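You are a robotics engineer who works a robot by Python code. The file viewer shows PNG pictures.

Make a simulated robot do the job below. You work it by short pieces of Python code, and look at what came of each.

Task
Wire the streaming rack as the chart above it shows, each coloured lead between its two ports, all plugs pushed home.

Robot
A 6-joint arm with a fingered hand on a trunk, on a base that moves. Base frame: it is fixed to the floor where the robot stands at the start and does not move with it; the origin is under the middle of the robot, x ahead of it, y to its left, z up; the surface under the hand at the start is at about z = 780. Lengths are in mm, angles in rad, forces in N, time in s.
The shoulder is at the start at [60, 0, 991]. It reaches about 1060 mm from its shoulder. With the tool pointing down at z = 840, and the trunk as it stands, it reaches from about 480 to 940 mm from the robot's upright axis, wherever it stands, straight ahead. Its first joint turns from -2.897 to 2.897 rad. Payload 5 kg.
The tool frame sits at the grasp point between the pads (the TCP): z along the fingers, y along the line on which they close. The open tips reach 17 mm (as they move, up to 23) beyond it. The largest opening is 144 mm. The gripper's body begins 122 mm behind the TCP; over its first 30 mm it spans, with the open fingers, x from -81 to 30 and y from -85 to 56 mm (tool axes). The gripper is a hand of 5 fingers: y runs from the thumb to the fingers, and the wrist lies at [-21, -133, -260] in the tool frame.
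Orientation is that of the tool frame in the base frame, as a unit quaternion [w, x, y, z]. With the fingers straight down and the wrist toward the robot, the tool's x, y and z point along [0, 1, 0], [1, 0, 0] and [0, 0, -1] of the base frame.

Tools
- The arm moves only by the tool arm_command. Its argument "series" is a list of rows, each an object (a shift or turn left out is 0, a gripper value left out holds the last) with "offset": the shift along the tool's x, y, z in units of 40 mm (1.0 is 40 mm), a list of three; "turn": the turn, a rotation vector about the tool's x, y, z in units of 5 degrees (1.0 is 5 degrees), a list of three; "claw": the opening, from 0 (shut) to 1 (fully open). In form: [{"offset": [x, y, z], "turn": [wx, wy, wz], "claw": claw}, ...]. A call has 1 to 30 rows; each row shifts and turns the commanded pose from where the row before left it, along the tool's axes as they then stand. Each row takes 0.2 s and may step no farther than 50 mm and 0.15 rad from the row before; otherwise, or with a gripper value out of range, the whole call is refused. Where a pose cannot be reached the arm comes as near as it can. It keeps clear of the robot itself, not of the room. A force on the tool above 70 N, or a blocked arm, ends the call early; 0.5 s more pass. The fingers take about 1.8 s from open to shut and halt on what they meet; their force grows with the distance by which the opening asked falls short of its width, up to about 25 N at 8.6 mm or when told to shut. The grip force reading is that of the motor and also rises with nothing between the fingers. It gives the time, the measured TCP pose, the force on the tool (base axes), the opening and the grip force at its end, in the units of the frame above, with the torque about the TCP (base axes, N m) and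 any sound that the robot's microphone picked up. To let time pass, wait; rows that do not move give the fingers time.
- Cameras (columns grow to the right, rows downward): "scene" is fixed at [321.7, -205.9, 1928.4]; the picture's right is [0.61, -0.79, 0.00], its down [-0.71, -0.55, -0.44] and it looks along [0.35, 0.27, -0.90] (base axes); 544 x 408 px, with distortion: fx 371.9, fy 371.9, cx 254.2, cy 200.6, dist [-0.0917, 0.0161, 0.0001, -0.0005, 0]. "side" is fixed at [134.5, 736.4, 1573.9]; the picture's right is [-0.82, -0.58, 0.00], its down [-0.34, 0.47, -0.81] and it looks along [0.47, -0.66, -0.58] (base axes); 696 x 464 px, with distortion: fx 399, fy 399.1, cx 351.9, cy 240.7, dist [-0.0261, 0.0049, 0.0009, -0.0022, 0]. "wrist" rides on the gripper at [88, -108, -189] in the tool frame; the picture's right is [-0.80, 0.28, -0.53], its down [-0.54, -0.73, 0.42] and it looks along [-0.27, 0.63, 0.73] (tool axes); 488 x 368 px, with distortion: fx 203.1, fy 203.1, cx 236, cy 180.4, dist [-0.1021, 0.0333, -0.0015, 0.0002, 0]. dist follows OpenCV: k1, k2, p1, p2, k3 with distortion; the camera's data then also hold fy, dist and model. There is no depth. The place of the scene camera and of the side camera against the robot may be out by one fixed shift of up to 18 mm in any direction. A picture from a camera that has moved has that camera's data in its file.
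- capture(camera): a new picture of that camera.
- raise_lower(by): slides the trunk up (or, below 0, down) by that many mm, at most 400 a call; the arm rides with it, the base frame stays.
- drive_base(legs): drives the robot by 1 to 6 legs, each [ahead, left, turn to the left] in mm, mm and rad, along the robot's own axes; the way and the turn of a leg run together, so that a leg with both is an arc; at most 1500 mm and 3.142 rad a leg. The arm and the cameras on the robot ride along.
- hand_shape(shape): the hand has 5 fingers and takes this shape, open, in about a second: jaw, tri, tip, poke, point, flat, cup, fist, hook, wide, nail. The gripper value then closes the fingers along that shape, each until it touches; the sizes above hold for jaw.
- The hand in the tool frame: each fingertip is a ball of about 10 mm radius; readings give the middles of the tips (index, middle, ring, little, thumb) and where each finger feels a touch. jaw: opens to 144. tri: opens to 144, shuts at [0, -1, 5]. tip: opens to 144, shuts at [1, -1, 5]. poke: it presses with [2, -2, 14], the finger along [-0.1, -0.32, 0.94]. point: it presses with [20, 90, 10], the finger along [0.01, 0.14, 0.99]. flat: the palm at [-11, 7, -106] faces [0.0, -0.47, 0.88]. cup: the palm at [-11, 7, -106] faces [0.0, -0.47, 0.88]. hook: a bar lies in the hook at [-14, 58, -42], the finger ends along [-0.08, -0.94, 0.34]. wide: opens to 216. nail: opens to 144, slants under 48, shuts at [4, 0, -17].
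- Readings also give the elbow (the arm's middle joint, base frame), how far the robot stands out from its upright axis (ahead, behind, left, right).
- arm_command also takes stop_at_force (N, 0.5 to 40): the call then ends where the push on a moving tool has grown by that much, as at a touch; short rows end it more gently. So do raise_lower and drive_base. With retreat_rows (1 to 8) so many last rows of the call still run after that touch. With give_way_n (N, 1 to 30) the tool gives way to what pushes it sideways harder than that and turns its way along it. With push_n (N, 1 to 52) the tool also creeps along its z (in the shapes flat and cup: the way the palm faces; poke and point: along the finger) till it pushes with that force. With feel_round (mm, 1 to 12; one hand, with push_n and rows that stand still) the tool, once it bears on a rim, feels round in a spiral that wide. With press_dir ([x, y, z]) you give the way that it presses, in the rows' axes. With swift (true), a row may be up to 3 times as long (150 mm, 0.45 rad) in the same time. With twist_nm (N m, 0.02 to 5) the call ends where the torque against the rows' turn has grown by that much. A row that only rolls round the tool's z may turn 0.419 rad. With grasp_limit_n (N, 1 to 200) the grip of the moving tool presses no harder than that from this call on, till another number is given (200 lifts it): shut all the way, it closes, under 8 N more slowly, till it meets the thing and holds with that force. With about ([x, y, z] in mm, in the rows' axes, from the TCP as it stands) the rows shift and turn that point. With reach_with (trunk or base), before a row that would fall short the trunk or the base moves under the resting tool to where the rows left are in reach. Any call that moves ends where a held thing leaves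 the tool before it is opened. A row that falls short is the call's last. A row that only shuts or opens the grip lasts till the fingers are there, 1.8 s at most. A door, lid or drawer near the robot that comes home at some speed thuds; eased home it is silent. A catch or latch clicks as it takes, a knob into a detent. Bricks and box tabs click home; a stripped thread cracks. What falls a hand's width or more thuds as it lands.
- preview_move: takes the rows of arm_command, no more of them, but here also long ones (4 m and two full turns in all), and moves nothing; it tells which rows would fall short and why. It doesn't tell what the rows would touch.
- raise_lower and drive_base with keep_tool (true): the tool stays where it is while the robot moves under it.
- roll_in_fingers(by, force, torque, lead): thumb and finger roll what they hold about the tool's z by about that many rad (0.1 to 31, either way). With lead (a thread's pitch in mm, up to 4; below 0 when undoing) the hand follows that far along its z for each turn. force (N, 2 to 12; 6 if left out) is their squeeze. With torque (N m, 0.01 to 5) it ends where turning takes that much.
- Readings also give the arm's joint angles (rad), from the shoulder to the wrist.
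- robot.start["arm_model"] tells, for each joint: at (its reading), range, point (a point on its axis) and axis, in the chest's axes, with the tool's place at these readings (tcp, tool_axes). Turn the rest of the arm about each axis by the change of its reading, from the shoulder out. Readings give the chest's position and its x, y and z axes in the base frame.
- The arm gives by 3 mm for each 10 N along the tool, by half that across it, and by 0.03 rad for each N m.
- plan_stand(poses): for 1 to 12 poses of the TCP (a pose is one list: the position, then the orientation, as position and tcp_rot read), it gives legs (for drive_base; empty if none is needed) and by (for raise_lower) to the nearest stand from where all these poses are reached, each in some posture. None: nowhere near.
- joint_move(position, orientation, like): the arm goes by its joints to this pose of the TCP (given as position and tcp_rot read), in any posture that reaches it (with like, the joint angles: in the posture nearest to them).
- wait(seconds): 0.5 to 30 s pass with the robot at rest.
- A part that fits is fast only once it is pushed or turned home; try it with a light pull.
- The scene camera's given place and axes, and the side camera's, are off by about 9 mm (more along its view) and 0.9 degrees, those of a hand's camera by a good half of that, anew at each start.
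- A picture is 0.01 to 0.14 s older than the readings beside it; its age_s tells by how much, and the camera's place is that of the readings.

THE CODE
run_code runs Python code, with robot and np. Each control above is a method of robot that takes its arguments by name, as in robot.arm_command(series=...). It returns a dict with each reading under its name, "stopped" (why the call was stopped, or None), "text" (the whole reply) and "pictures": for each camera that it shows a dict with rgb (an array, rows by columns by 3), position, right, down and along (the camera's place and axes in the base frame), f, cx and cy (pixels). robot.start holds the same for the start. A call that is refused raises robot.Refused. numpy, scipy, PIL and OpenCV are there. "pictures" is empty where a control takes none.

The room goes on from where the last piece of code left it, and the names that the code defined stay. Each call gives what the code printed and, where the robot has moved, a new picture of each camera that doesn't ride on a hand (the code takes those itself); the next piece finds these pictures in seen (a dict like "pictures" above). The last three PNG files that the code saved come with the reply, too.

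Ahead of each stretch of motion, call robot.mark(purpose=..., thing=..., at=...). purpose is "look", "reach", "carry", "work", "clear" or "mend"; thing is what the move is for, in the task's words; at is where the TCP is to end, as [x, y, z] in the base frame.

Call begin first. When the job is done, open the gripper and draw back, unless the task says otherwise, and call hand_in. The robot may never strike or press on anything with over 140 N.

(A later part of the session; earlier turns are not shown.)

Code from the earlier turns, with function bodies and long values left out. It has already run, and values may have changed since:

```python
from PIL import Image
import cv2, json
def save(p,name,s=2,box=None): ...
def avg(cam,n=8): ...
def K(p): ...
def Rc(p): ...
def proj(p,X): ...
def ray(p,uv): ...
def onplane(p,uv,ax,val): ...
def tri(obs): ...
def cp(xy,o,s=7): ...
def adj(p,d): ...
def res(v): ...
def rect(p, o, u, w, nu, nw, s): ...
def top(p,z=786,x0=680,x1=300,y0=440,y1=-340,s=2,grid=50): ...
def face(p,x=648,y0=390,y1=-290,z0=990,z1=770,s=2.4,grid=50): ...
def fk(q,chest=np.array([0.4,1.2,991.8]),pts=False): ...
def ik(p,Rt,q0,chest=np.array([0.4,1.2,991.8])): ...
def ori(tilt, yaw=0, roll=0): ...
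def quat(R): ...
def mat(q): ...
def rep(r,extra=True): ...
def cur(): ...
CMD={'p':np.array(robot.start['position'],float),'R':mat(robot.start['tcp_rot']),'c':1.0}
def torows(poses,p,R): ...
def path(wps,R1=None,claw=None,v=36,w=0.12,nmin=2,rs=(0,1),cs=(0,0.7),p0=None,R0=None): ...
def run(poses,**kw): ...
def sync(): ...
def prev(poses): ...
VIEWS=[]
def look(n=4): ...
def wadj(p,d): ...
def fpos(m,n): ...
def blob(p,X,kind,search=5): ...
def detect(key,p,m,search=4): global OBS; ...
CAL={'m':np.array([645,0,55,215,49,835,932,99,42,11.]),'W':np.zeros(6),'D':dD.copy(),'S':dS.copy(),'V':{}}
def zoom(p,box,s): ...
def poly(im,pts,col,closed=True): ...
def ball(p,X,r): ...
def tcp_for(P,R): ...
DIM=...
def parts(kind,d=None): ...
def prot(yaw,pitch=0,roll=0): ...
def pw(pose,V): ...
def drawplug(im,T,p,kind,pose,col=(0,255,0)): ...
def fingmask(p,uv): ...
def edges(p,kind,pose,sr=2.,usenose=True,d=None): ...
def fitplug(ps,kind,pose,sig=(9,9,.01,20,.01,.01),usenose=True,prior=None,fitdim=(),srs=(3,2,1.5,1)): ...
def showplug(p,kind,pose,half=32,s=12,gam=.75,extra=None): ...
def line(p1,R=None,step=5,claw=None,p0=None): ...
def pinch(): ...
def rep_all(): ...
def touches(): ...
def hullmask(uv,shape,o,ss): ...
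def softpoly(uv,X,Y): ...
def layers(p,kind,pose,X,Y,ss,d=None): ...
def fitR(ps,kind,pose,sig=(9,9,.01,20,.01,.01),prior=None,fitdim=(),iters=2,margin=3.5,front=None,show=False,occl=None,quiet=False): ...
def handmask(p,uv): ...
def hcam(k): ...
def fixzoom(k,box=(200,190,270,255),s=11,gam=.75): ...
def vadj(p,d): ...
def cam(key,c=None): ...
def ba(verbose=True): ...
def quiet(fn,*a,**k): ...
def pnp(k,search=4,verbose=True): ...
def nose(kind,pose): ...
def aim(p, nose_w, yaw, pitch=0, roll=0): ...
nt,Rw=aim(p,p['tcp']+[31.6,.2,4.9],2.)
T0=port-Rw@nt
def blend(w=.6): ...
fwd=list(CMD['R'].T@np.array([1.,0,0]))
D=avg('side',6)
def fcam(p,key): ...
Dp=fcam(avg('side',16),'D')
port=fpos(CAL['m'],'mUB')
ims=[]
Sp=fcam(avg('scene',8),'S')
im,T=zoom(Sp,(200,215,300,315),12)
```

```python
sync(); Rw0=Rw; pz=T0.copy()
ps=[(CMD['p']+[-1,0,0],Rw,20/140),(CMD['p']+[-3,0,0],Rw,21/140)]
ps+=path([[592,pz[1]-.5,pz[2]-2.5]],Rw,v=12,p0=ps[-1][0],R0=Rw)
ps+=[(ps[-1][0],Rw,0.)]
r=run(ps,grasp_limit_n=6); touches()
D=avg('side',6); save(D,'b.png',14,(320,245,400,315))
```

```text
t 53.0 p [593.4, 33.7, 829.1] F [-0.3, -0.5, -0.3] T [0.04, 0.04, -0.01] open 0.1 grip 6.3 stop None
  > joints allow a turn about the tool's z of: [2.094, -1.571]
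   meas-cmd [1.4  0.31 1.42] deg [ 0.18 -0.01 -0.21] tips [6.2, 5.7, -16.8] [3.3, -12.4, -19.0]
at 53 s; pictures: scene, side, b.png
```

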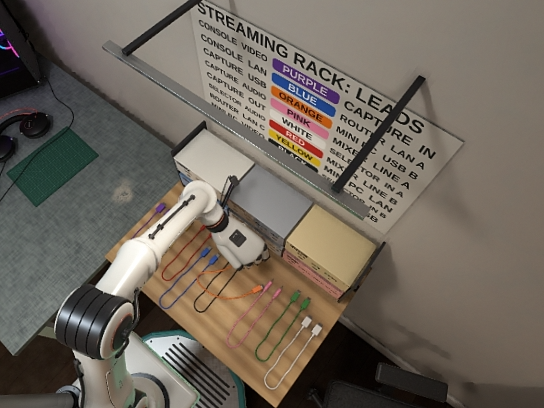

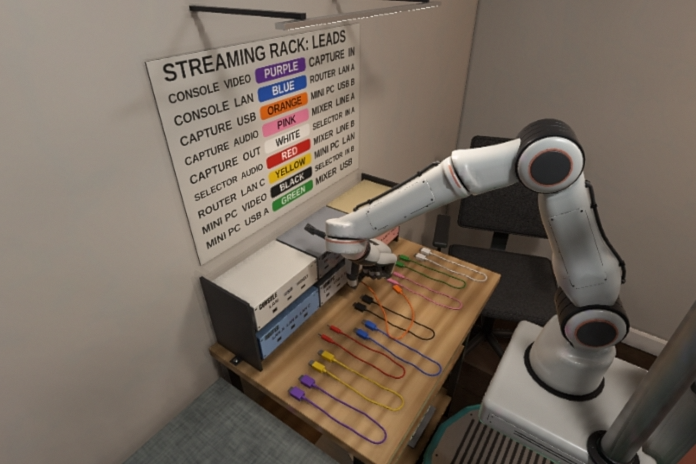

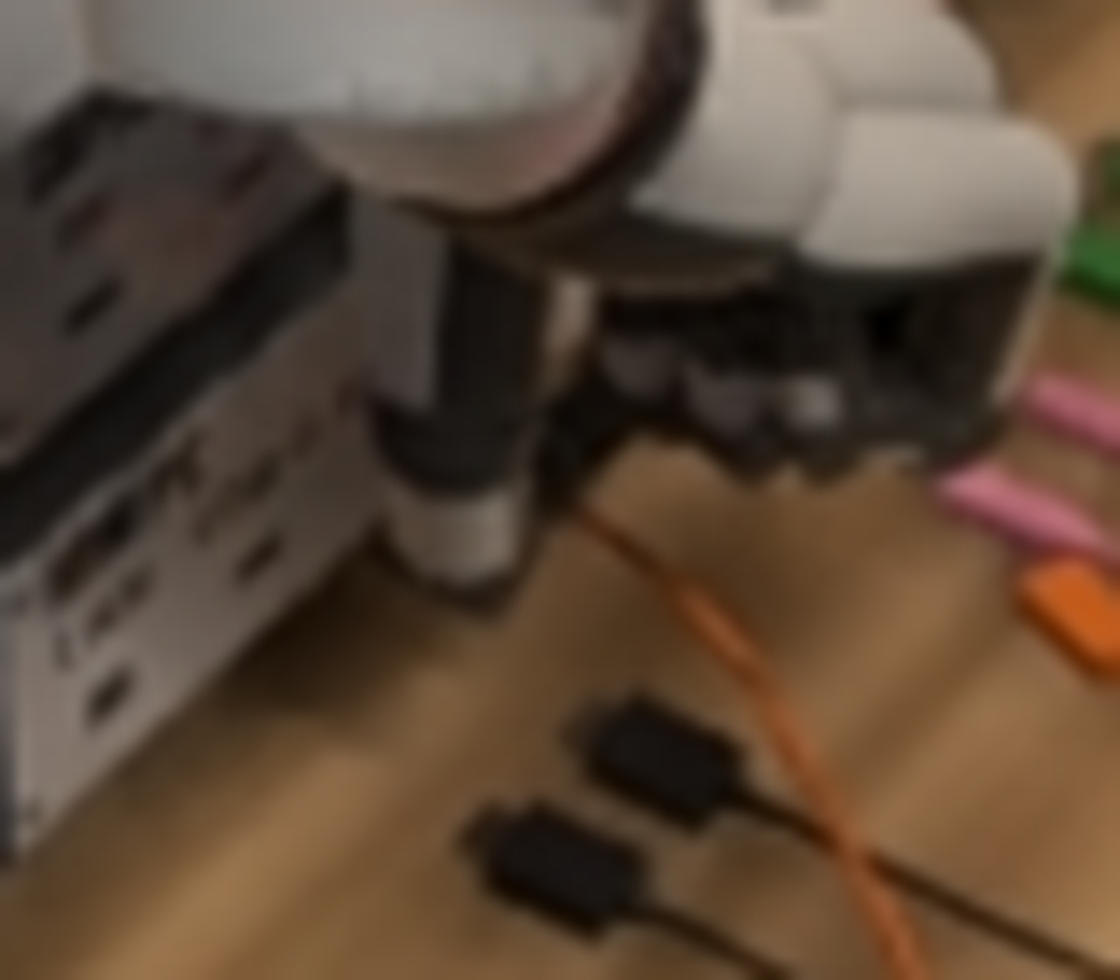

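```python
blend(); p0=CMD['p'].copy()
r=run([(np.array([p0[0]+d,pz[1]-3,pz[2]-3]),Rw,None) for d in np.arange(1.5,14,1.5)],stop_at_force=3); touches()
sync(); r=run([(CMD['p'],CMD['R'],None)]*7,push_n=14,press_dir=fwd); touches()
D=avg('side',6); save(D,'b.png',14,(320,245,400,315))
```

```text
t 54.0 p [593.1, 32.0, 829.1] F [-1.4, -0.9, 0.9] T [0.02, -0.02, -0.01] open 0.1 grip 5.7 stop stopped in row 2: the force on the tool changed by as much as was asked; the commanded pose now lies on the row's line, as far along as the tool got
  > joints allow a turn about the tool's z of: [2.094, -1.571]
  > stopped in row 2: the force on the tool changed by as much as was asked; the commanded pose now lies on the row's line, as far along as the tool got
   meas-cmd [-13.24   1.11   1.92] deg [ 0.28 -0.12 -0.09] tips [5.6, 5.5, -17.3] [3.1, -11.9, -17.9]
t 55.5 p [595.1, 30.0, 827.3] F [-13.4, -1.0, 2.7] T [-0.01, -0.11, -0.03] open 0.1 grip 5.9 stop None
  > mean force: [-10.25, -0.49, 2.12]
  > touch: [[8.8, -0.1, -9.3], -, -, -, -]
  > joints allow a turn about the tool's z of: [2.094, -1.571]
   meas-cmd [ 2.  -2.  -1.8] deg [-0.58 -0.1   0.08] tips [6.6, 5.6, -15.9] [2.8, -10.7, -17.7]
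touch world [[602.6, 29.9, 837.7], None, None, None, None]
at 56 s; pictures: scene, side, b.png
```

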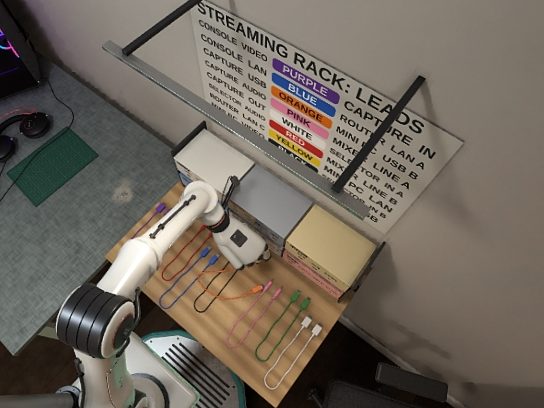

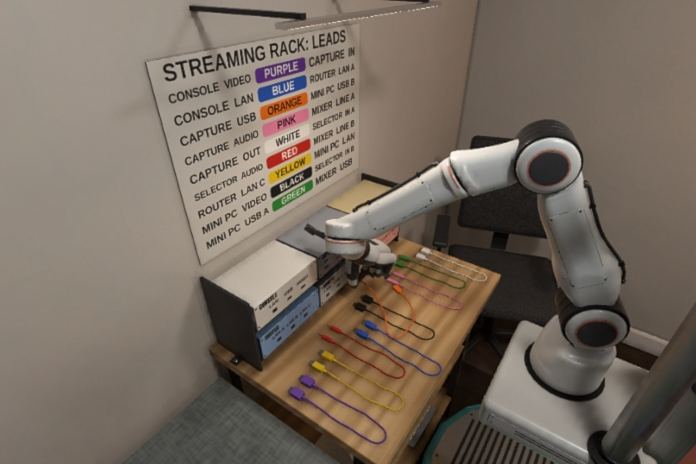

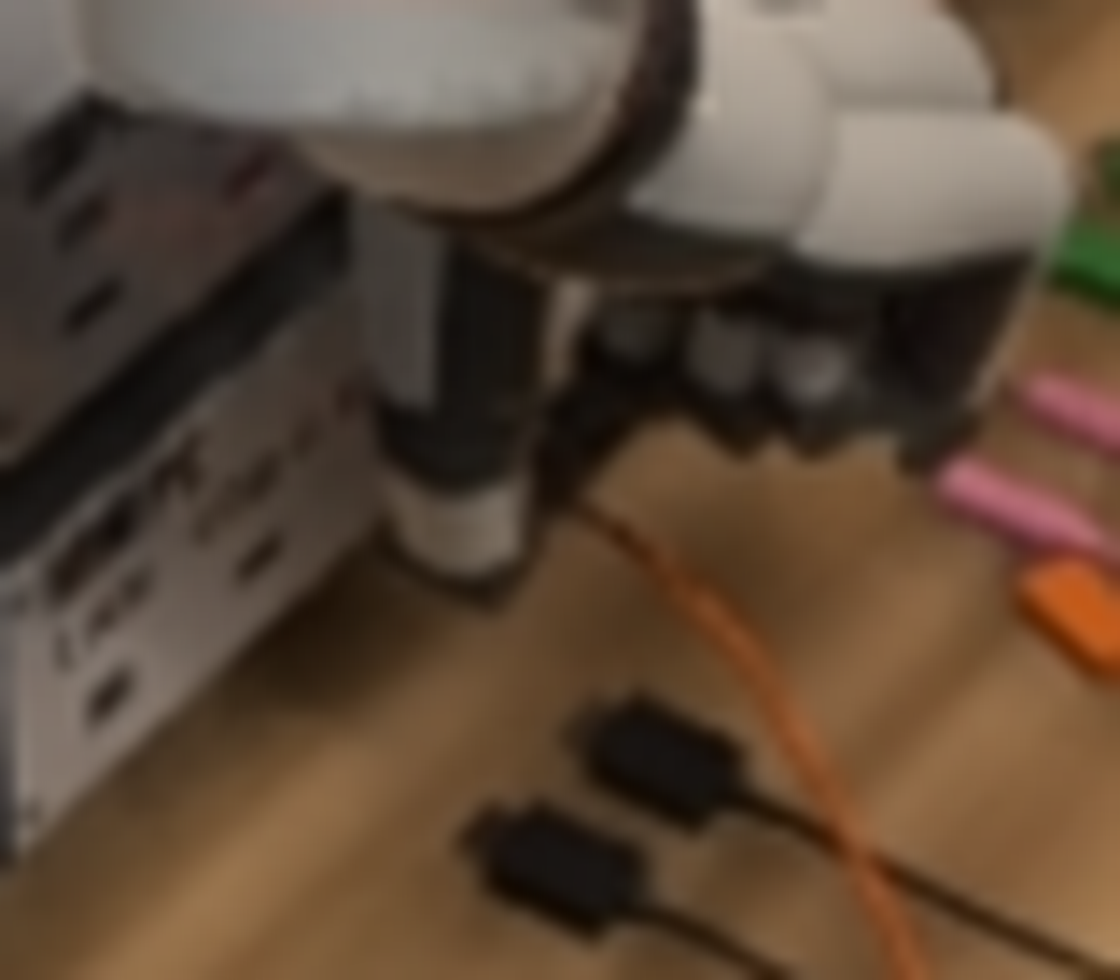

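```python
robot.mark(purpose='clear',thing='orange lead, first plug',at=[556,55,850])
sync(); CMD['p']=CMD['p']+[2,0,0]
TILT=15; R=ori(TILT)
r=run(path([(586,31,836),(560,50,850)],R,claw=26/140,v=20,cs=(0.2,1)),grasp_limit_n=200)
look(6); k=len(VIEWS)-1; p=pnp(k); save(p,'w.png',3)
port=fpos(CAL['m'],'mUB')
q=fitR([p],'usb',[port[0]-17,port[1],port[2],0,0,0],sig=(5,3,.01,3,.01,.01)); print('gap',port[0]-q[0]-14)
Image.fromarray(showplug(p,'usb',q,half=32,s=12)).save('a.png')
```

```text
t 56.8 p [564.2, 51.5, 850.3] F [0.4, 0.1, -0.4] T [0.01, -0.01, 0.01] open 23.1 grip 0.1 stop None
  > joints allow a turn about the tool's z of: [2.094, -1.396]
   meas-cmd [4.2 1.5 0.3] deg [0.44 0.05 0.17] tips [3.7, 24.1, -16.5] [2.3, -23.8, -17.8]
view 20
pnp 20 13 d [0.22 0.49 0.02] sd [0.08 0.07 0.14] rms 0.23 true tcp [564.42  51.99 850.32] cmd [560.  50. 850.]
usb pose [618.98  32.03 835.08   1.48   0.    -0.  ] sd [0.05 0.03 0.01 0.17 0.01 0.01] rms 1.02 {}
gap 1.7218645544636502
at 57 s; pictures: scene, side, w.png, a.png
```

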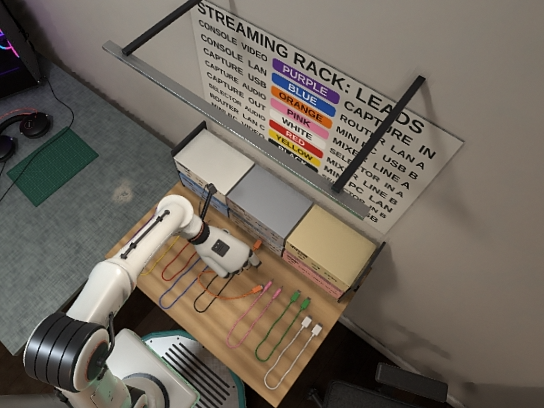

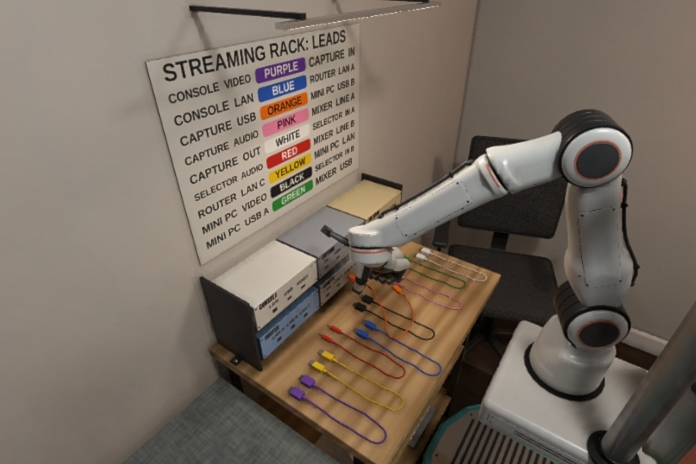

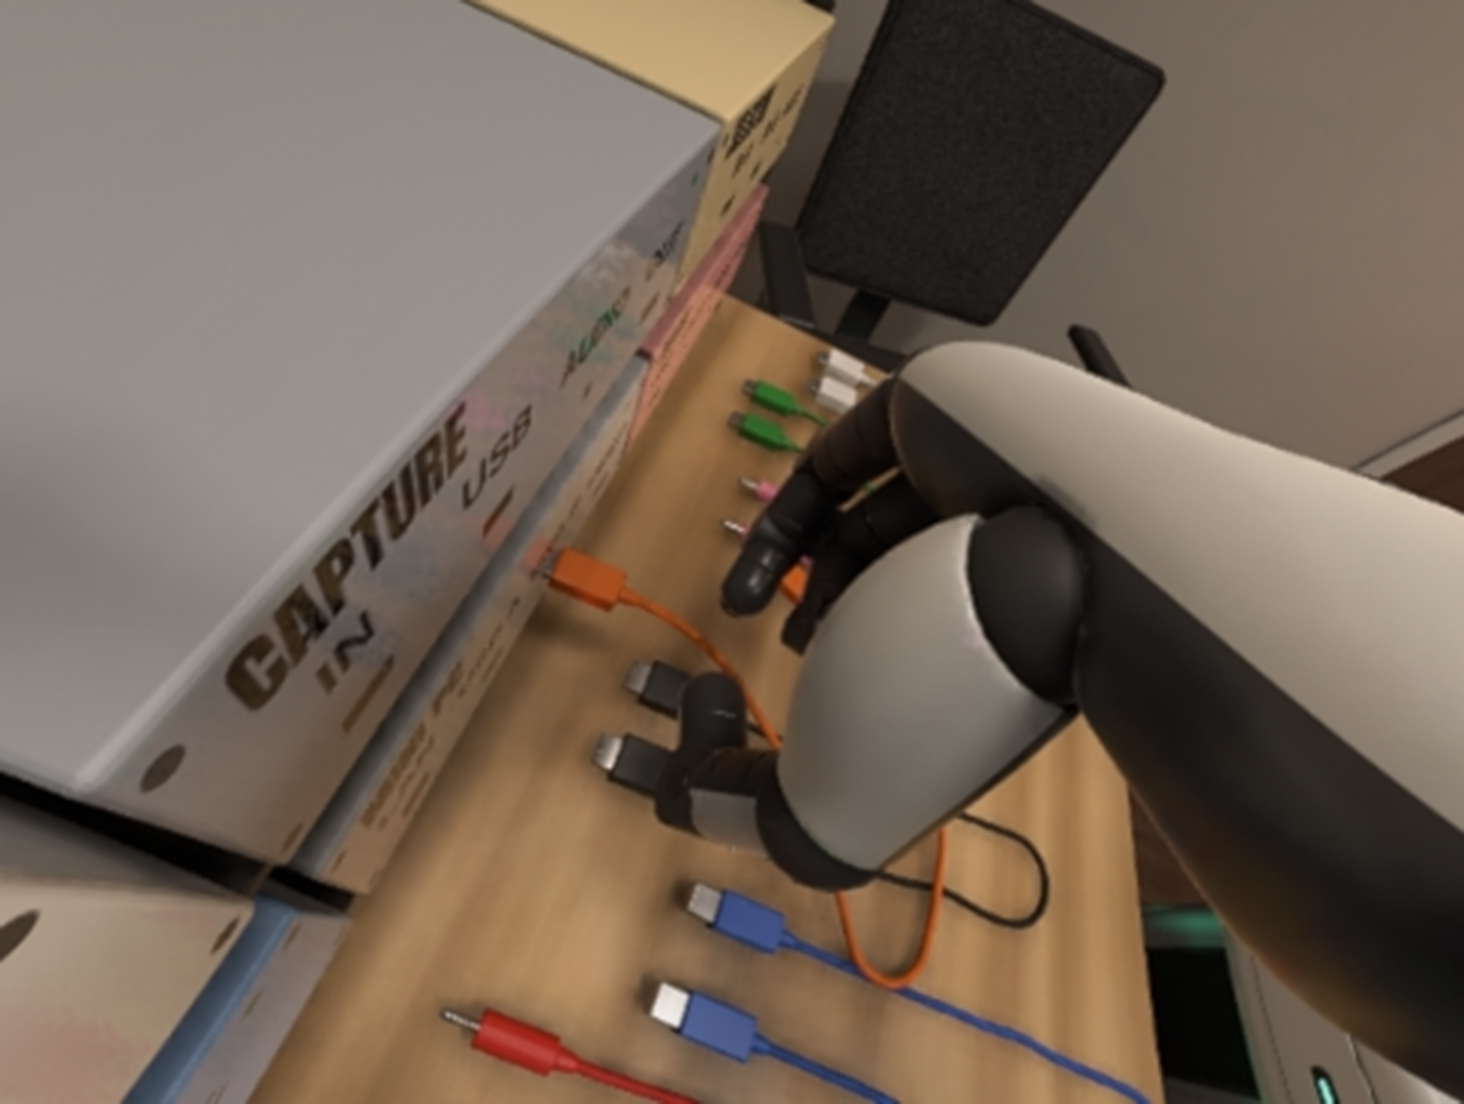

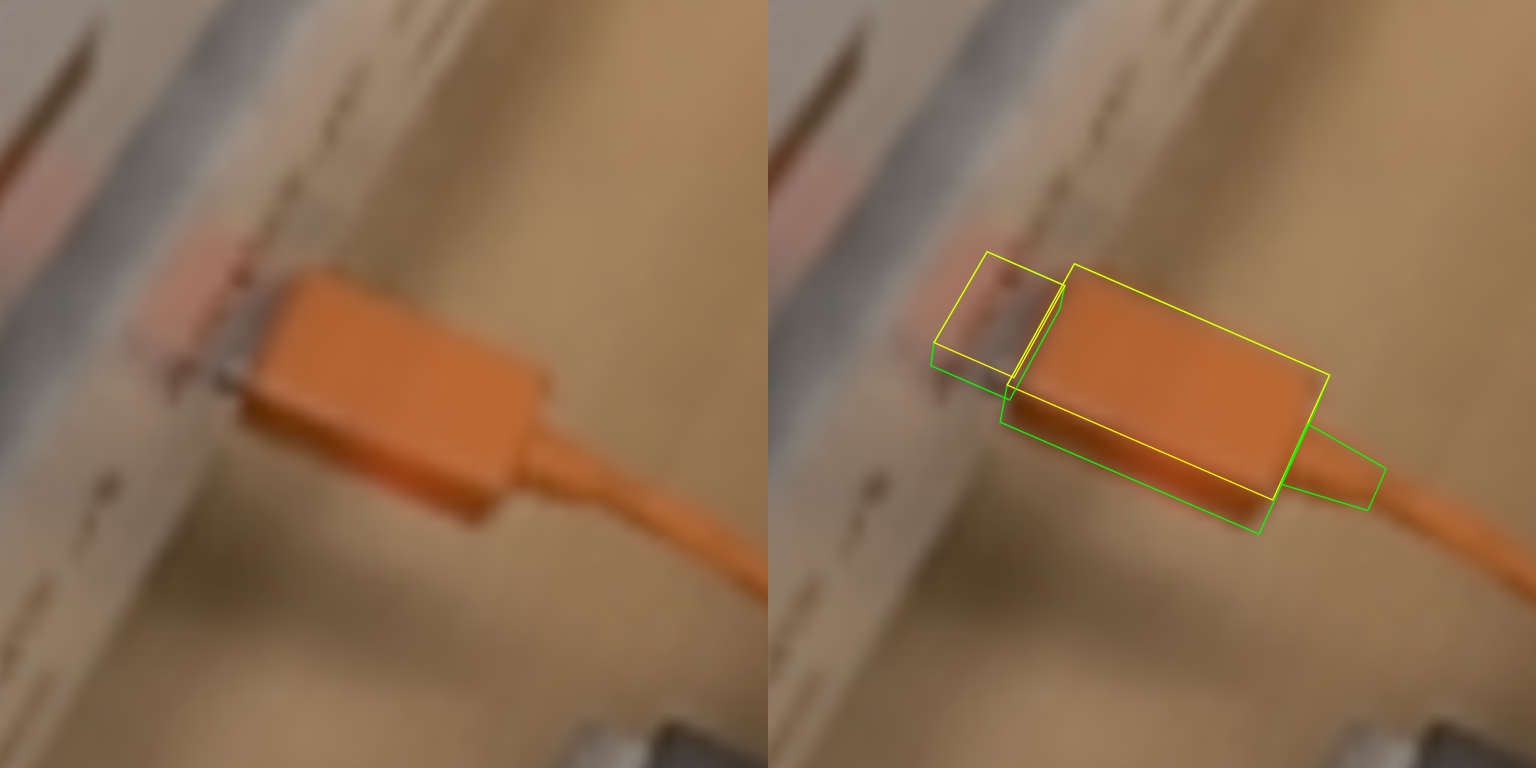

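```python
q=fitR([p],'usb',[619,32.5,835,0,0,0],sig=(5,3,.01,3,.01,.01),fitdim=('L','w','h'))
for P in((565,77,785.5),(565,40,785.5)): pass
for kk in(20,):
    fitR([cam(kk)],'lan',[506,156,786.3,-3,0,0],fitdim=('L','w','h','nl')); fitR([cam(kk)],'aud',[573,181,785.5,0,0,0],fitdim=('L','w','nl'))
fitR([cam(2),cam(14),cam(18)],'hdmi',[565,77,785.5,0,0,0],sig=(9,9,1,20,.01,.01),fitdim=('L','w','h','nl'))
im=rect(p,[650,55,837.2],[0,-1,0],[-1,0,0],45,65,14).copy()
for x in range(590,650,5): c=int((650-x)*14); cv2.line(im,(0,c),(25,c),(0,255,255),1); cv2.putText(im,str(x),(28,c+4),0,.5,(0,255,255),1)
c=int((650-634.7)*14); cv2.line(im,(80,c),(200,c),(0,255,0),1); cv2.line(im,(430,c),(600,c),(0,255,0),1)
Image.fromarray(im).save('a.png')
Image.fromarray(top(fcam(avg('scene',4),'S'),z=786)).save('b.png')
```

```text
usb pose [619.18  32.   835.     1.53  -0.    -0.  ] sd [0.04 0.03 0.01 0.15 0.01 0.01] rms 0.93 {'L': 26.6, 'w': 15.8, 'h': 6.8}
lan pose [505.96 155.88 786.3   -2.81   0.     0.  ] sd [0.06 0.02 0.01 0.07 0.01 0.01] rms 0.75 {'L': 27.7, 'w': 15.4, 'h': 10.7, 'nl': 12.1}
aud pose [572.18 181.44 785.5   -0.08   0.     0.  ] sd [0.04 0.01 0.01 0.08 0.01 0.01] rms 1.58 {'L': 27.7, 'w': 11.6, 'nl': 14.0}
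hdmi pose [564.48  77.28 786.2    0.83   0.     0.  ] sd [0.03 0.03 0.11 0.06 0.01 0.01] rms 0.86 {'L': 26.9, 'w': 18.5, 'h': 10.9, 'nl': 8.3}
at 57 s; pictures: a.png, b.png
```

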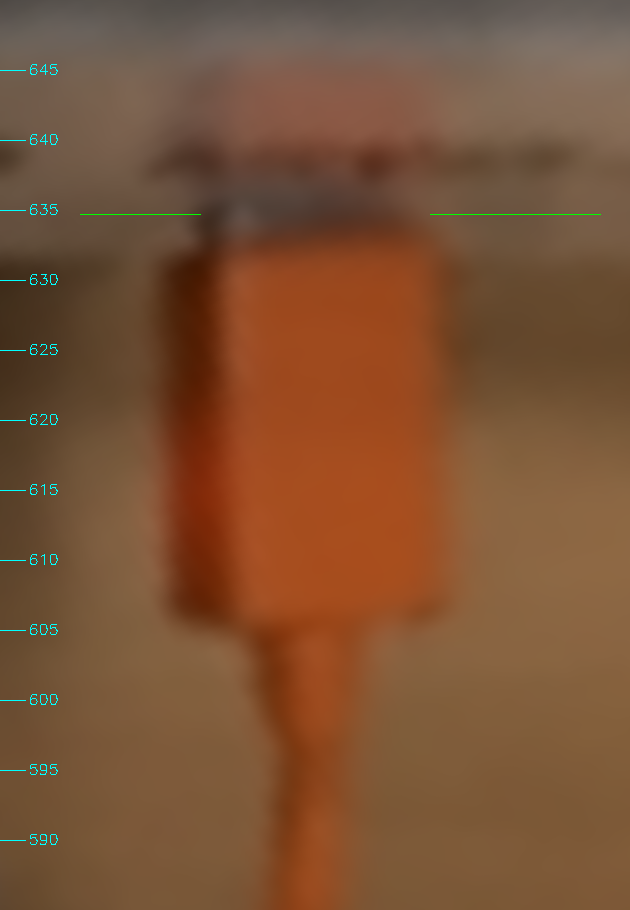

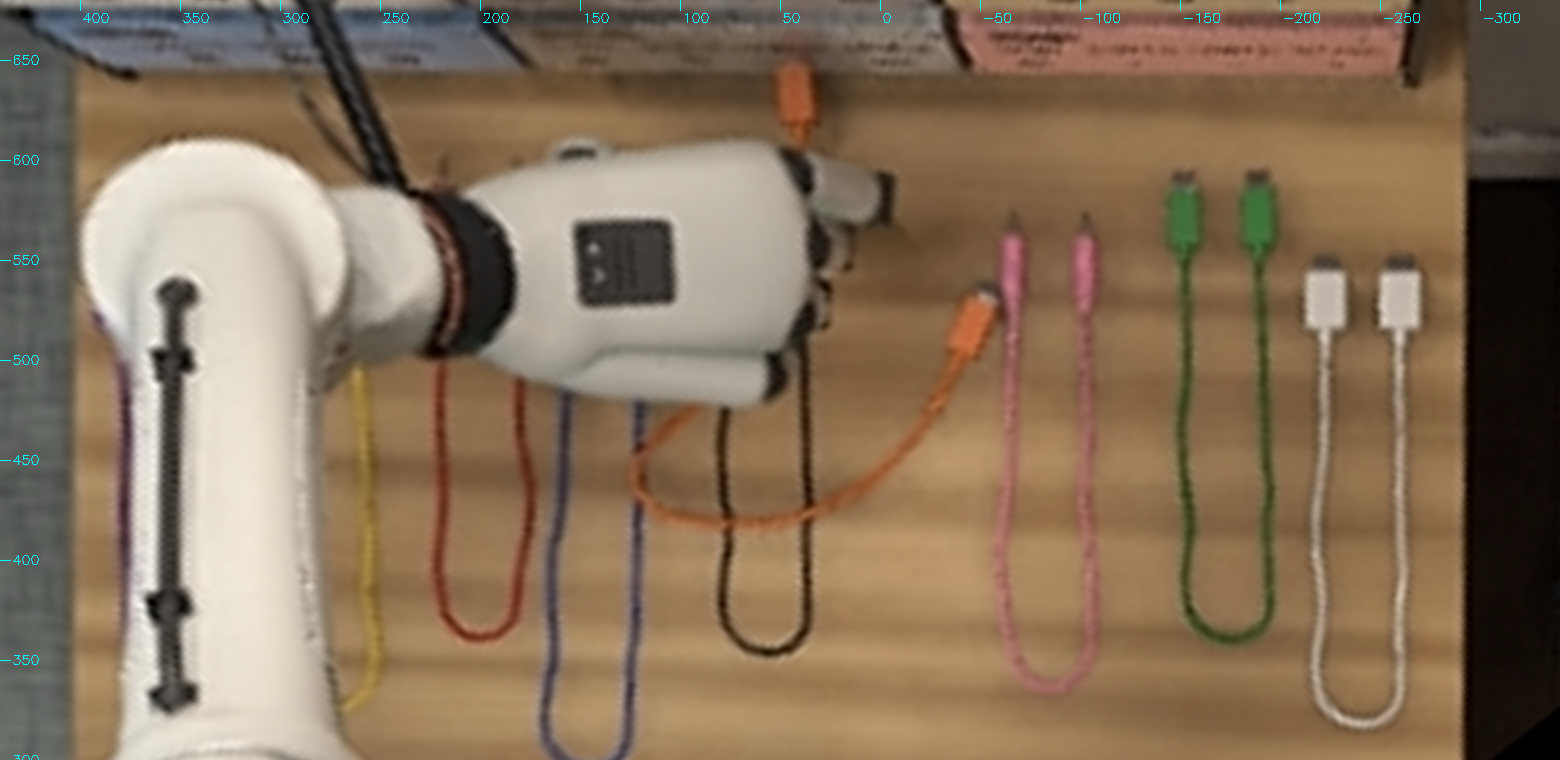

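```python
DIM['usb'].update(L=27); DIM['hdmi'].update(L=27.2,w=19.5,h=10.5,nl=8.6); DIM['lan'].update(L=27.5,w=15.2,h=11,nl=12); DIM['aud'].update(L=27.5,w=11,h=11,nl=13.5)
def setcmd(p): CMD['p'],CMD['R']=p['tcp'].copy(),p['R'].copy()
setcmd(p)
robot.mark(purpose='work',thing='orange lead, press first plug home',at=[597,31,824])
r=run(path([(582,33,834),(590,31,824.5)],R,claw=5/140,v=16,cs=(0,.7)))
blend(); fwd=list(CMD['R'].T@np.array([1.,0,0]))
r=run([(CMD['p'],CMD['R'],None)]*9,push_n=26,press_dir=fwd); touches()
```

```text
t 58.2 p [589.6, 30.4, 824.5] F [0.3, -1.0, 0.2] T [0.01, 0.03, -0.02] open 5.9 grip 0.0 stop None
  > joints allow a turn about the tool's z of: [2.094, -1.396]
   meas-cmd [-0.4 -0.6  0. ] deg [-0.04  0.05  0.34] tips [5.1, 11.2, -16.4] [3.7, -12.5, -18.9]
t 60.5 p [603.4, 29.5, 823.3] F [-32.5, 5.0, -0.3] T [-0.05, -0.26, 0.36] open 6.6 grip 0.0 stop None
  > mean force: [-16.36, 2.31, 0.42]
  > touch: [-, -, -, -, [6.5, -9.2, -7.2]]
  > joints allow a turn about the tool's z of: [2.094, -1.396]
  > heard: snap
   meas-cmd [13.64 -1.14 -1.2 ] deg [-0.    0.13 -0.  ] tips [3.7, 13.6, -15.1] [-0.7, -15.7, -18.0]
touch world [None, None, None, None, [607.8, 38.7, 831.9]]
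at 61 s; pictures: scene, side
```

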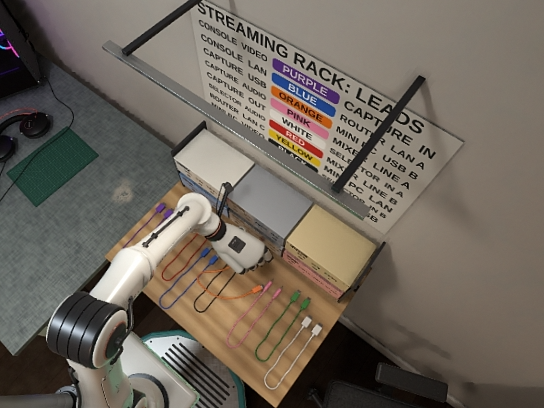

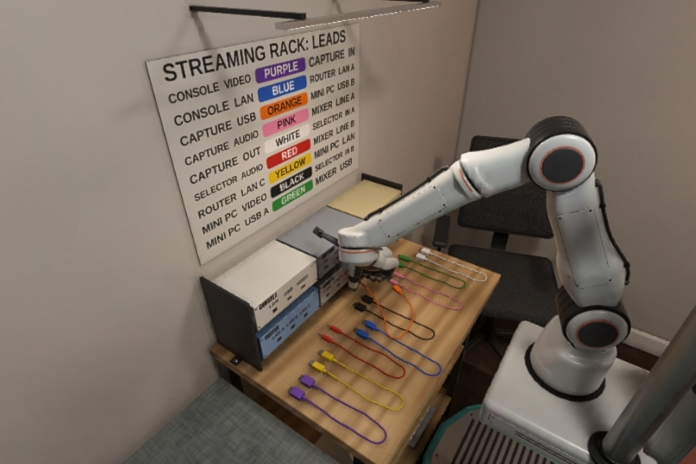

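```python
robot.mark(purpose='clear',thing='orange lead, first plug',at=[556,55,850])
sync(); CMD['p']=CMD['p']+[5,0,0]
r=run(path([(592,30,826),(580,33,838),(556,55,850)],R,claw=26/140,v=20,cs=(0.2,1)))
look(6); k=len(VIEWS)-1; p=pnp(k); save(p,'w.png',3)
def gapview(p,name,kind):
    port=fpos(CAL['m'],name); im=rect(p,[648,port[1]+22,port[2]+DIM[kind]['h']/2-1],[0,-1,0],[-1,0,0],44,55,12).copy(); im=(255*(im/255.)**.75).astype(np.uint8)
    for x in range(595,648,5): c=int((648-x)*12); cv2.line(im,(0,c),(15,c),(0,255,255),1); cv2.putText(im,str(x),(18,c+4),0,.45,(0,255,255),1)
    for x in(port[0],port[0]-DIM[kind]['L']): c=int((648-x)*12); cv2.line(im,(60,c),(120,c),(0,255,0),1); cv2.line(im,(420,c),(520,c),(0,255,0),1)
    return im
Image.fromarray(np.hstack([gapview(cam(20),'mUB','usb'),gapview(p,'mUB','usb')])).save('a.png')
```

```text
t 62.0 p [561.3, 54.9, 851.4] F [0.0, 0.2, -0.9] T [0.01, 0.06, 0.03] open 25.0 grip 0.1 stop None
  > joints allow a turn about the tool's z of: [1.92, -1.396]
   meas-cmd [ 5.3 -0.1  1.4] deg [-0.21 -0.06 -0.14] tips [2.1, 24.1, -16.0] [2.9, -25.1, -19.0]
view 21
pnp 21 14 d [-0.32 -1.37 -0.78] sd [0.08 0.06 0.12] rms 0.25 true tcp [560.98  53.53 850.62] cmd [556.  55. 850.]
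at 62 s; pictures: scene, side, w.png, a.png
```

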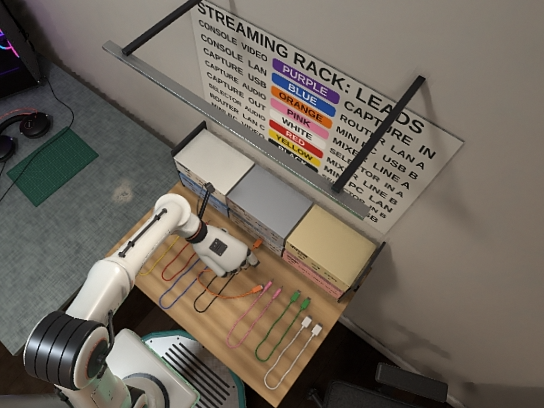

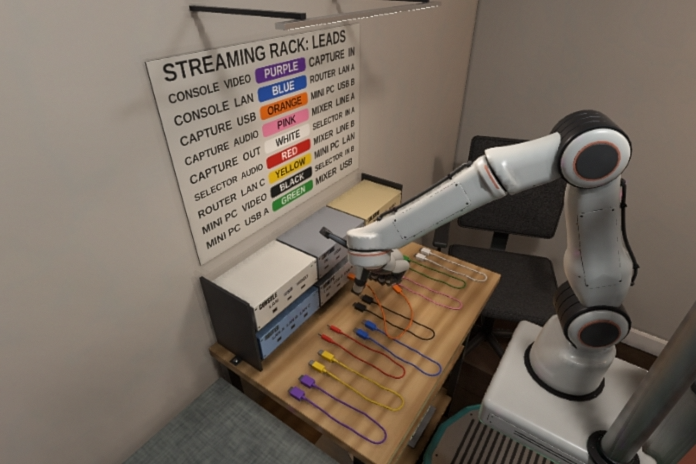

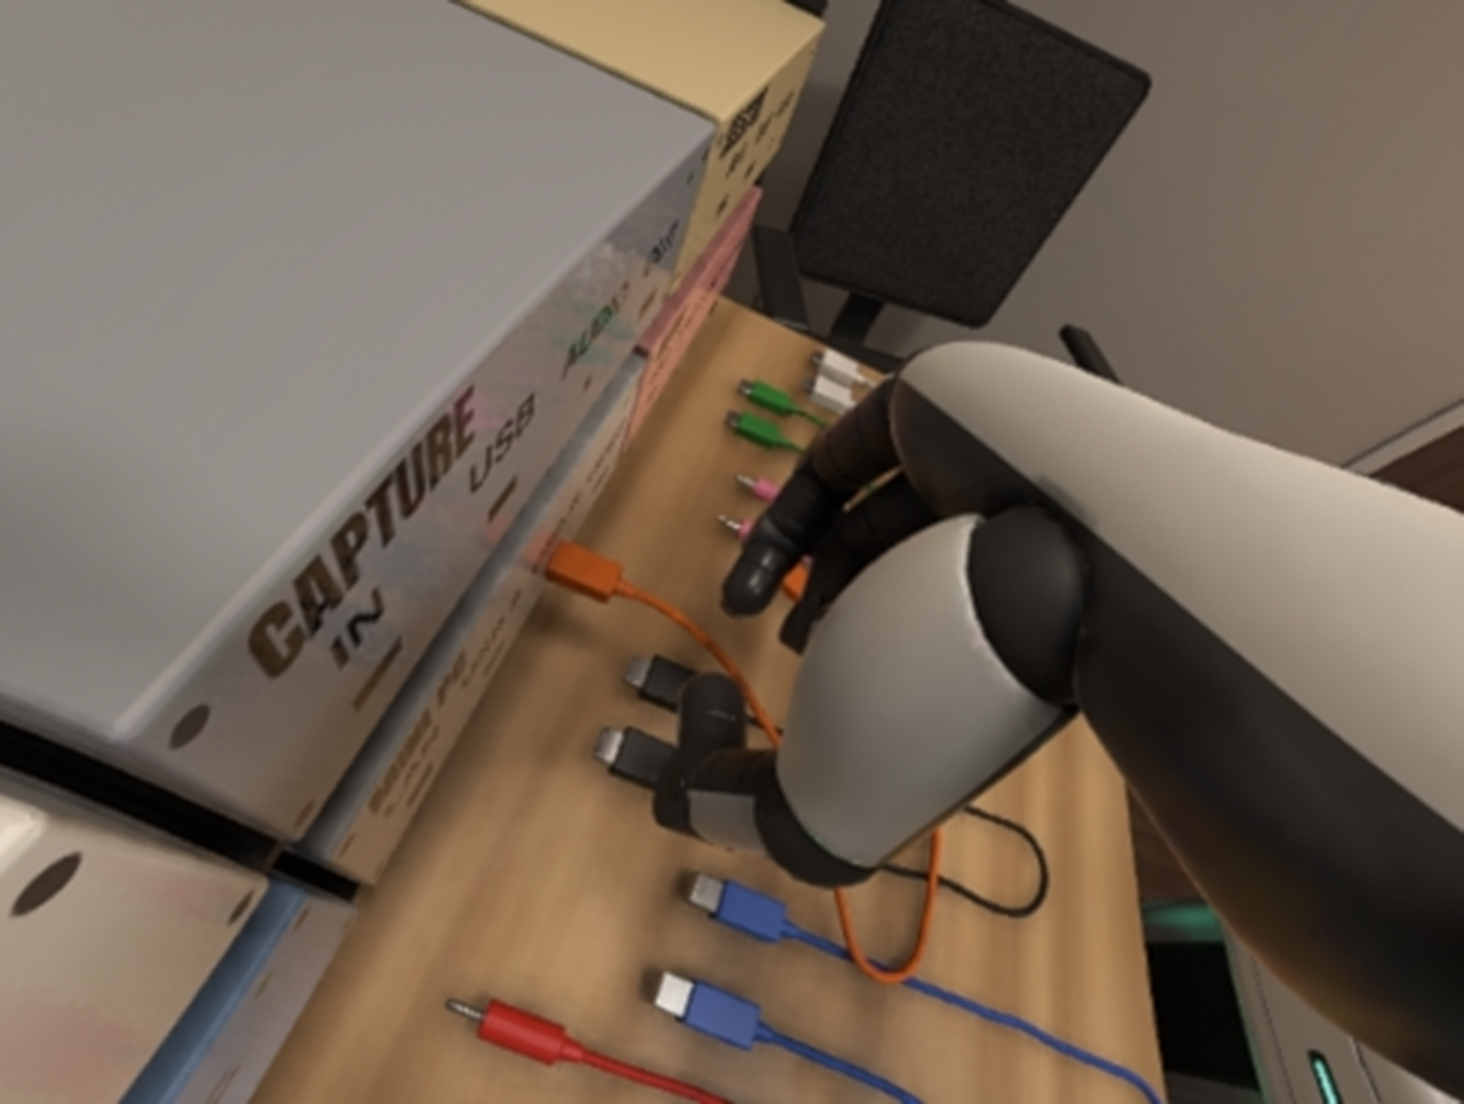

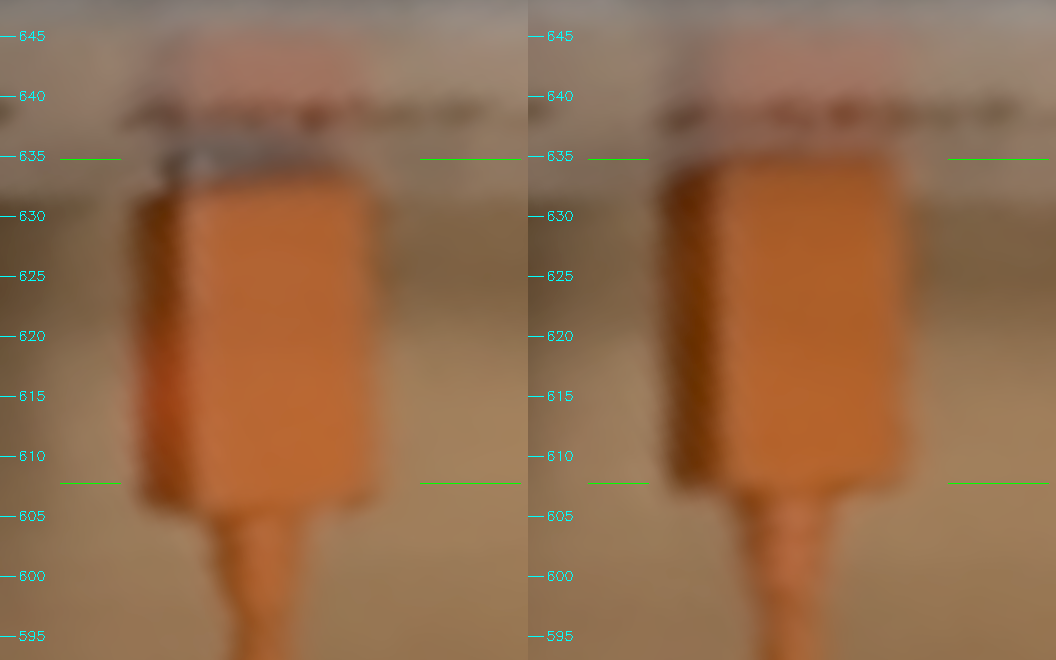

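```python
def tricurve(pa,ptsa,pb,polyb):
    polyb=np.array(polyb,float); t=np.linspace(0,len(polyb)-1,300); pb_=np.c_[np.interp(t,np.arange(len(polyb)),polyb[:,0]),np.interp(t,np.arange(len(polyb)),polyb[:,1])]
    db=ray(pb,pb_); out=[]
    for u in ptsa:
        da=ray(pa,u)[0]; n=np.cross(da,db); dist=np.abs(n@(pb['position']-pa['position']))/np.linalg.norm(n,axis=1); j=np.argmin(dist)
        out.append(np.r_[tri([(pa,np.array(u)),(pb,pb_[j])])[0],dist[j]])
    return np.array(out)
print(tricurve(p,[cp(x,(0,0),3) for x in[(630,592),(690,625),(740,690),(775,740),(842,895),(885,978)]],cam('D'),[cp(x,(320,245),14) for x in[(550,495),(620,535),(740,660),(850,850),(915,980),(1000,1200)]]))
b1=fitR([cam(18),cam(14)],'hdmi',[565,77,785.7,0,0,0]); b2=fitR([cam(18),cam(14)],'hdmi',[565,40,785.7,0,0,0])
Image.fromarray(top(p,z=790,x0=620,x1=500,y0=200,y1=-20,s=6,grid=10)).save('a.png')
```

```text
[[ 607.06 -163.99  512.82    0.02]
 [ 567.76    7.11  788.03    0.73]
 [ 551.87   67.06  863.2     0.01]
 [ 518.61   55.7   811.12    0.03]
 [ 456.66   94.57  773.4     3.87]
 [ 530.09  143.39  943.66    8.69]]
hdmi pose [564.51  76.79 785.7    0.9   -0.     0.  ] sd [0.03 0.01 0.01 0.07 0.01 0.01] rms 0.94 {}
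hdmi pose [565.04  39.96 785.7    1.07   0.    -0.  ] sd [0.03 0.01 0.01 0.08 0.01 0.01] rms 0.83 {}
at 62 s; pictures: a.png
```

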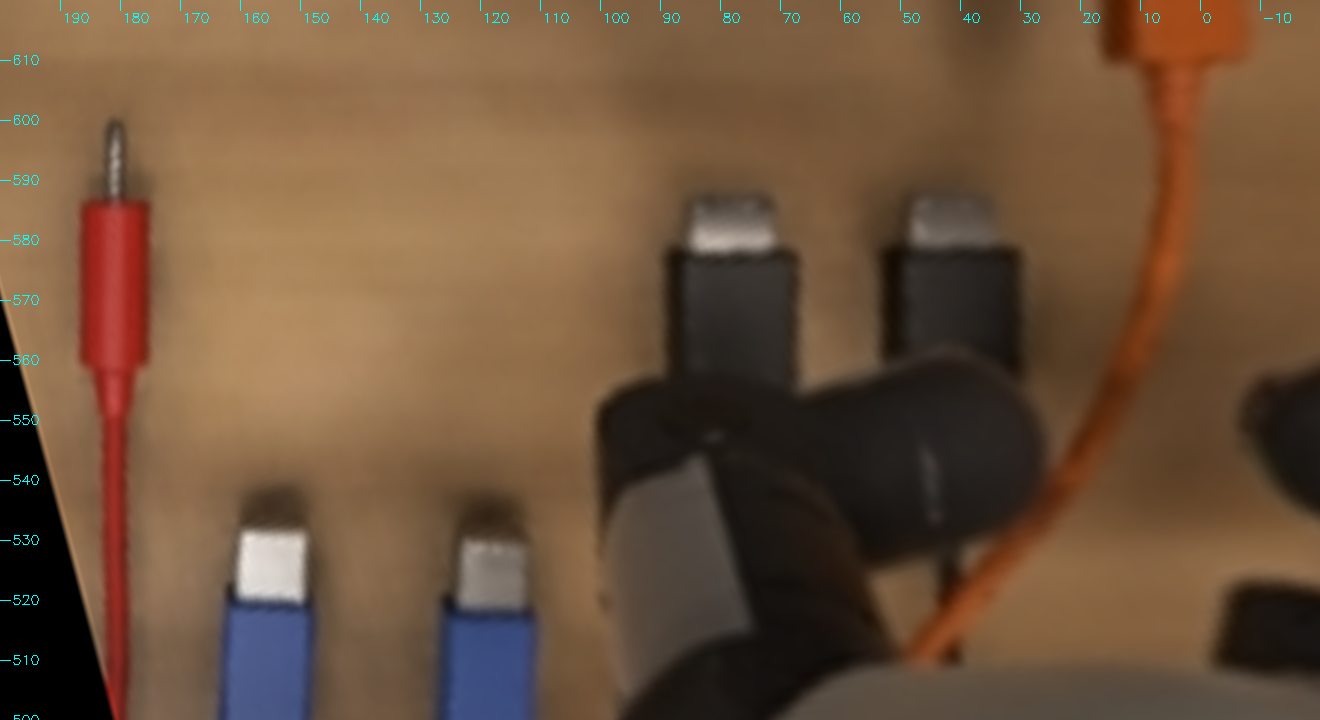

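```python
setcmd(p)
robot.mark(purpose='reach',thing='black lead, first plug',at=[560,76,797])
run(path([(556,78,862)],R,v=25))
r=rep(robot.hand_shape(shape='tip')); CMD['c']=1; PIN=np.array([0.5,-1.,5.])
r=run(path([(556,80,850)],R,claw=45/140,nmin=6,cs=(0,1))+[(np.array([557,79,840.]),R,32/140),(np.array([558,78,826.]),R,25/140),(tcp_for((561,78,810),R),R,25/140)]); print(pinch())
look(); k=len(VIEWS)-1; p=pnp(k); save(p,'w.png',3)
b1=fitR([p],'hdmi',[565,77,785.7,0,0,0])
Image.fromarray(showplug(p,'hdmi',b1,half=50,s=8)).save('a.png')
```

```text
t 63.0 p [557.2, 80.4, 863.5] F [-0.2, -0.2, 0.1] T [0.03, -0.02, -0.02] open 25.5 grip 0.0 stop None
  > joints allow a turn about the tool's z of: [1.92, -1.571]
   meas-cmd [1.2 2.4 1.5] deg [-0.21  0.05 -0.14] tips [2.1, 24.1, -16.0] [2.9, -25.1, -19.0]
t 63.9 p [557.2, 80.2, 863.6] F [-0.7, -0.6, 0.5] T [0.01, 0.02, -0.02] open 130.8 grip 0.0 stop None
t 66.2 p [560.7, 79.8, 815.4] F [-0.8, -0.5, 0.5] T [0.02, -0.01, 0.0] open 28.1 grip 0.0 stop None
  > joints allow a turn about the tool's z of: [1.92, -1.396]
   meas-cmd [1.48 2.8  0.7 ] deg [-0.21  0.05 -0.14] tips [1.1, 18.9, 5.4] [1.4, -24.2, 3.3]
[563.04  82.43 811.51]
view 22
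pnp 22 16 d [ 0.17 -1.38  0.26] sd [0.08 0.08 0.09] rms 0.26 true tcp [560.87  78.42 815.66] cmd [559.22  77.   814.7 ]
hdmi pose [563.84  76.74 785.7    0.86   0.    -0.  ] sd [0.05 0.07 0.01 0.27 0.01 0.01] rms 0.88 {}
at 66 s; pictures: scene, side, w.png, a.png
```

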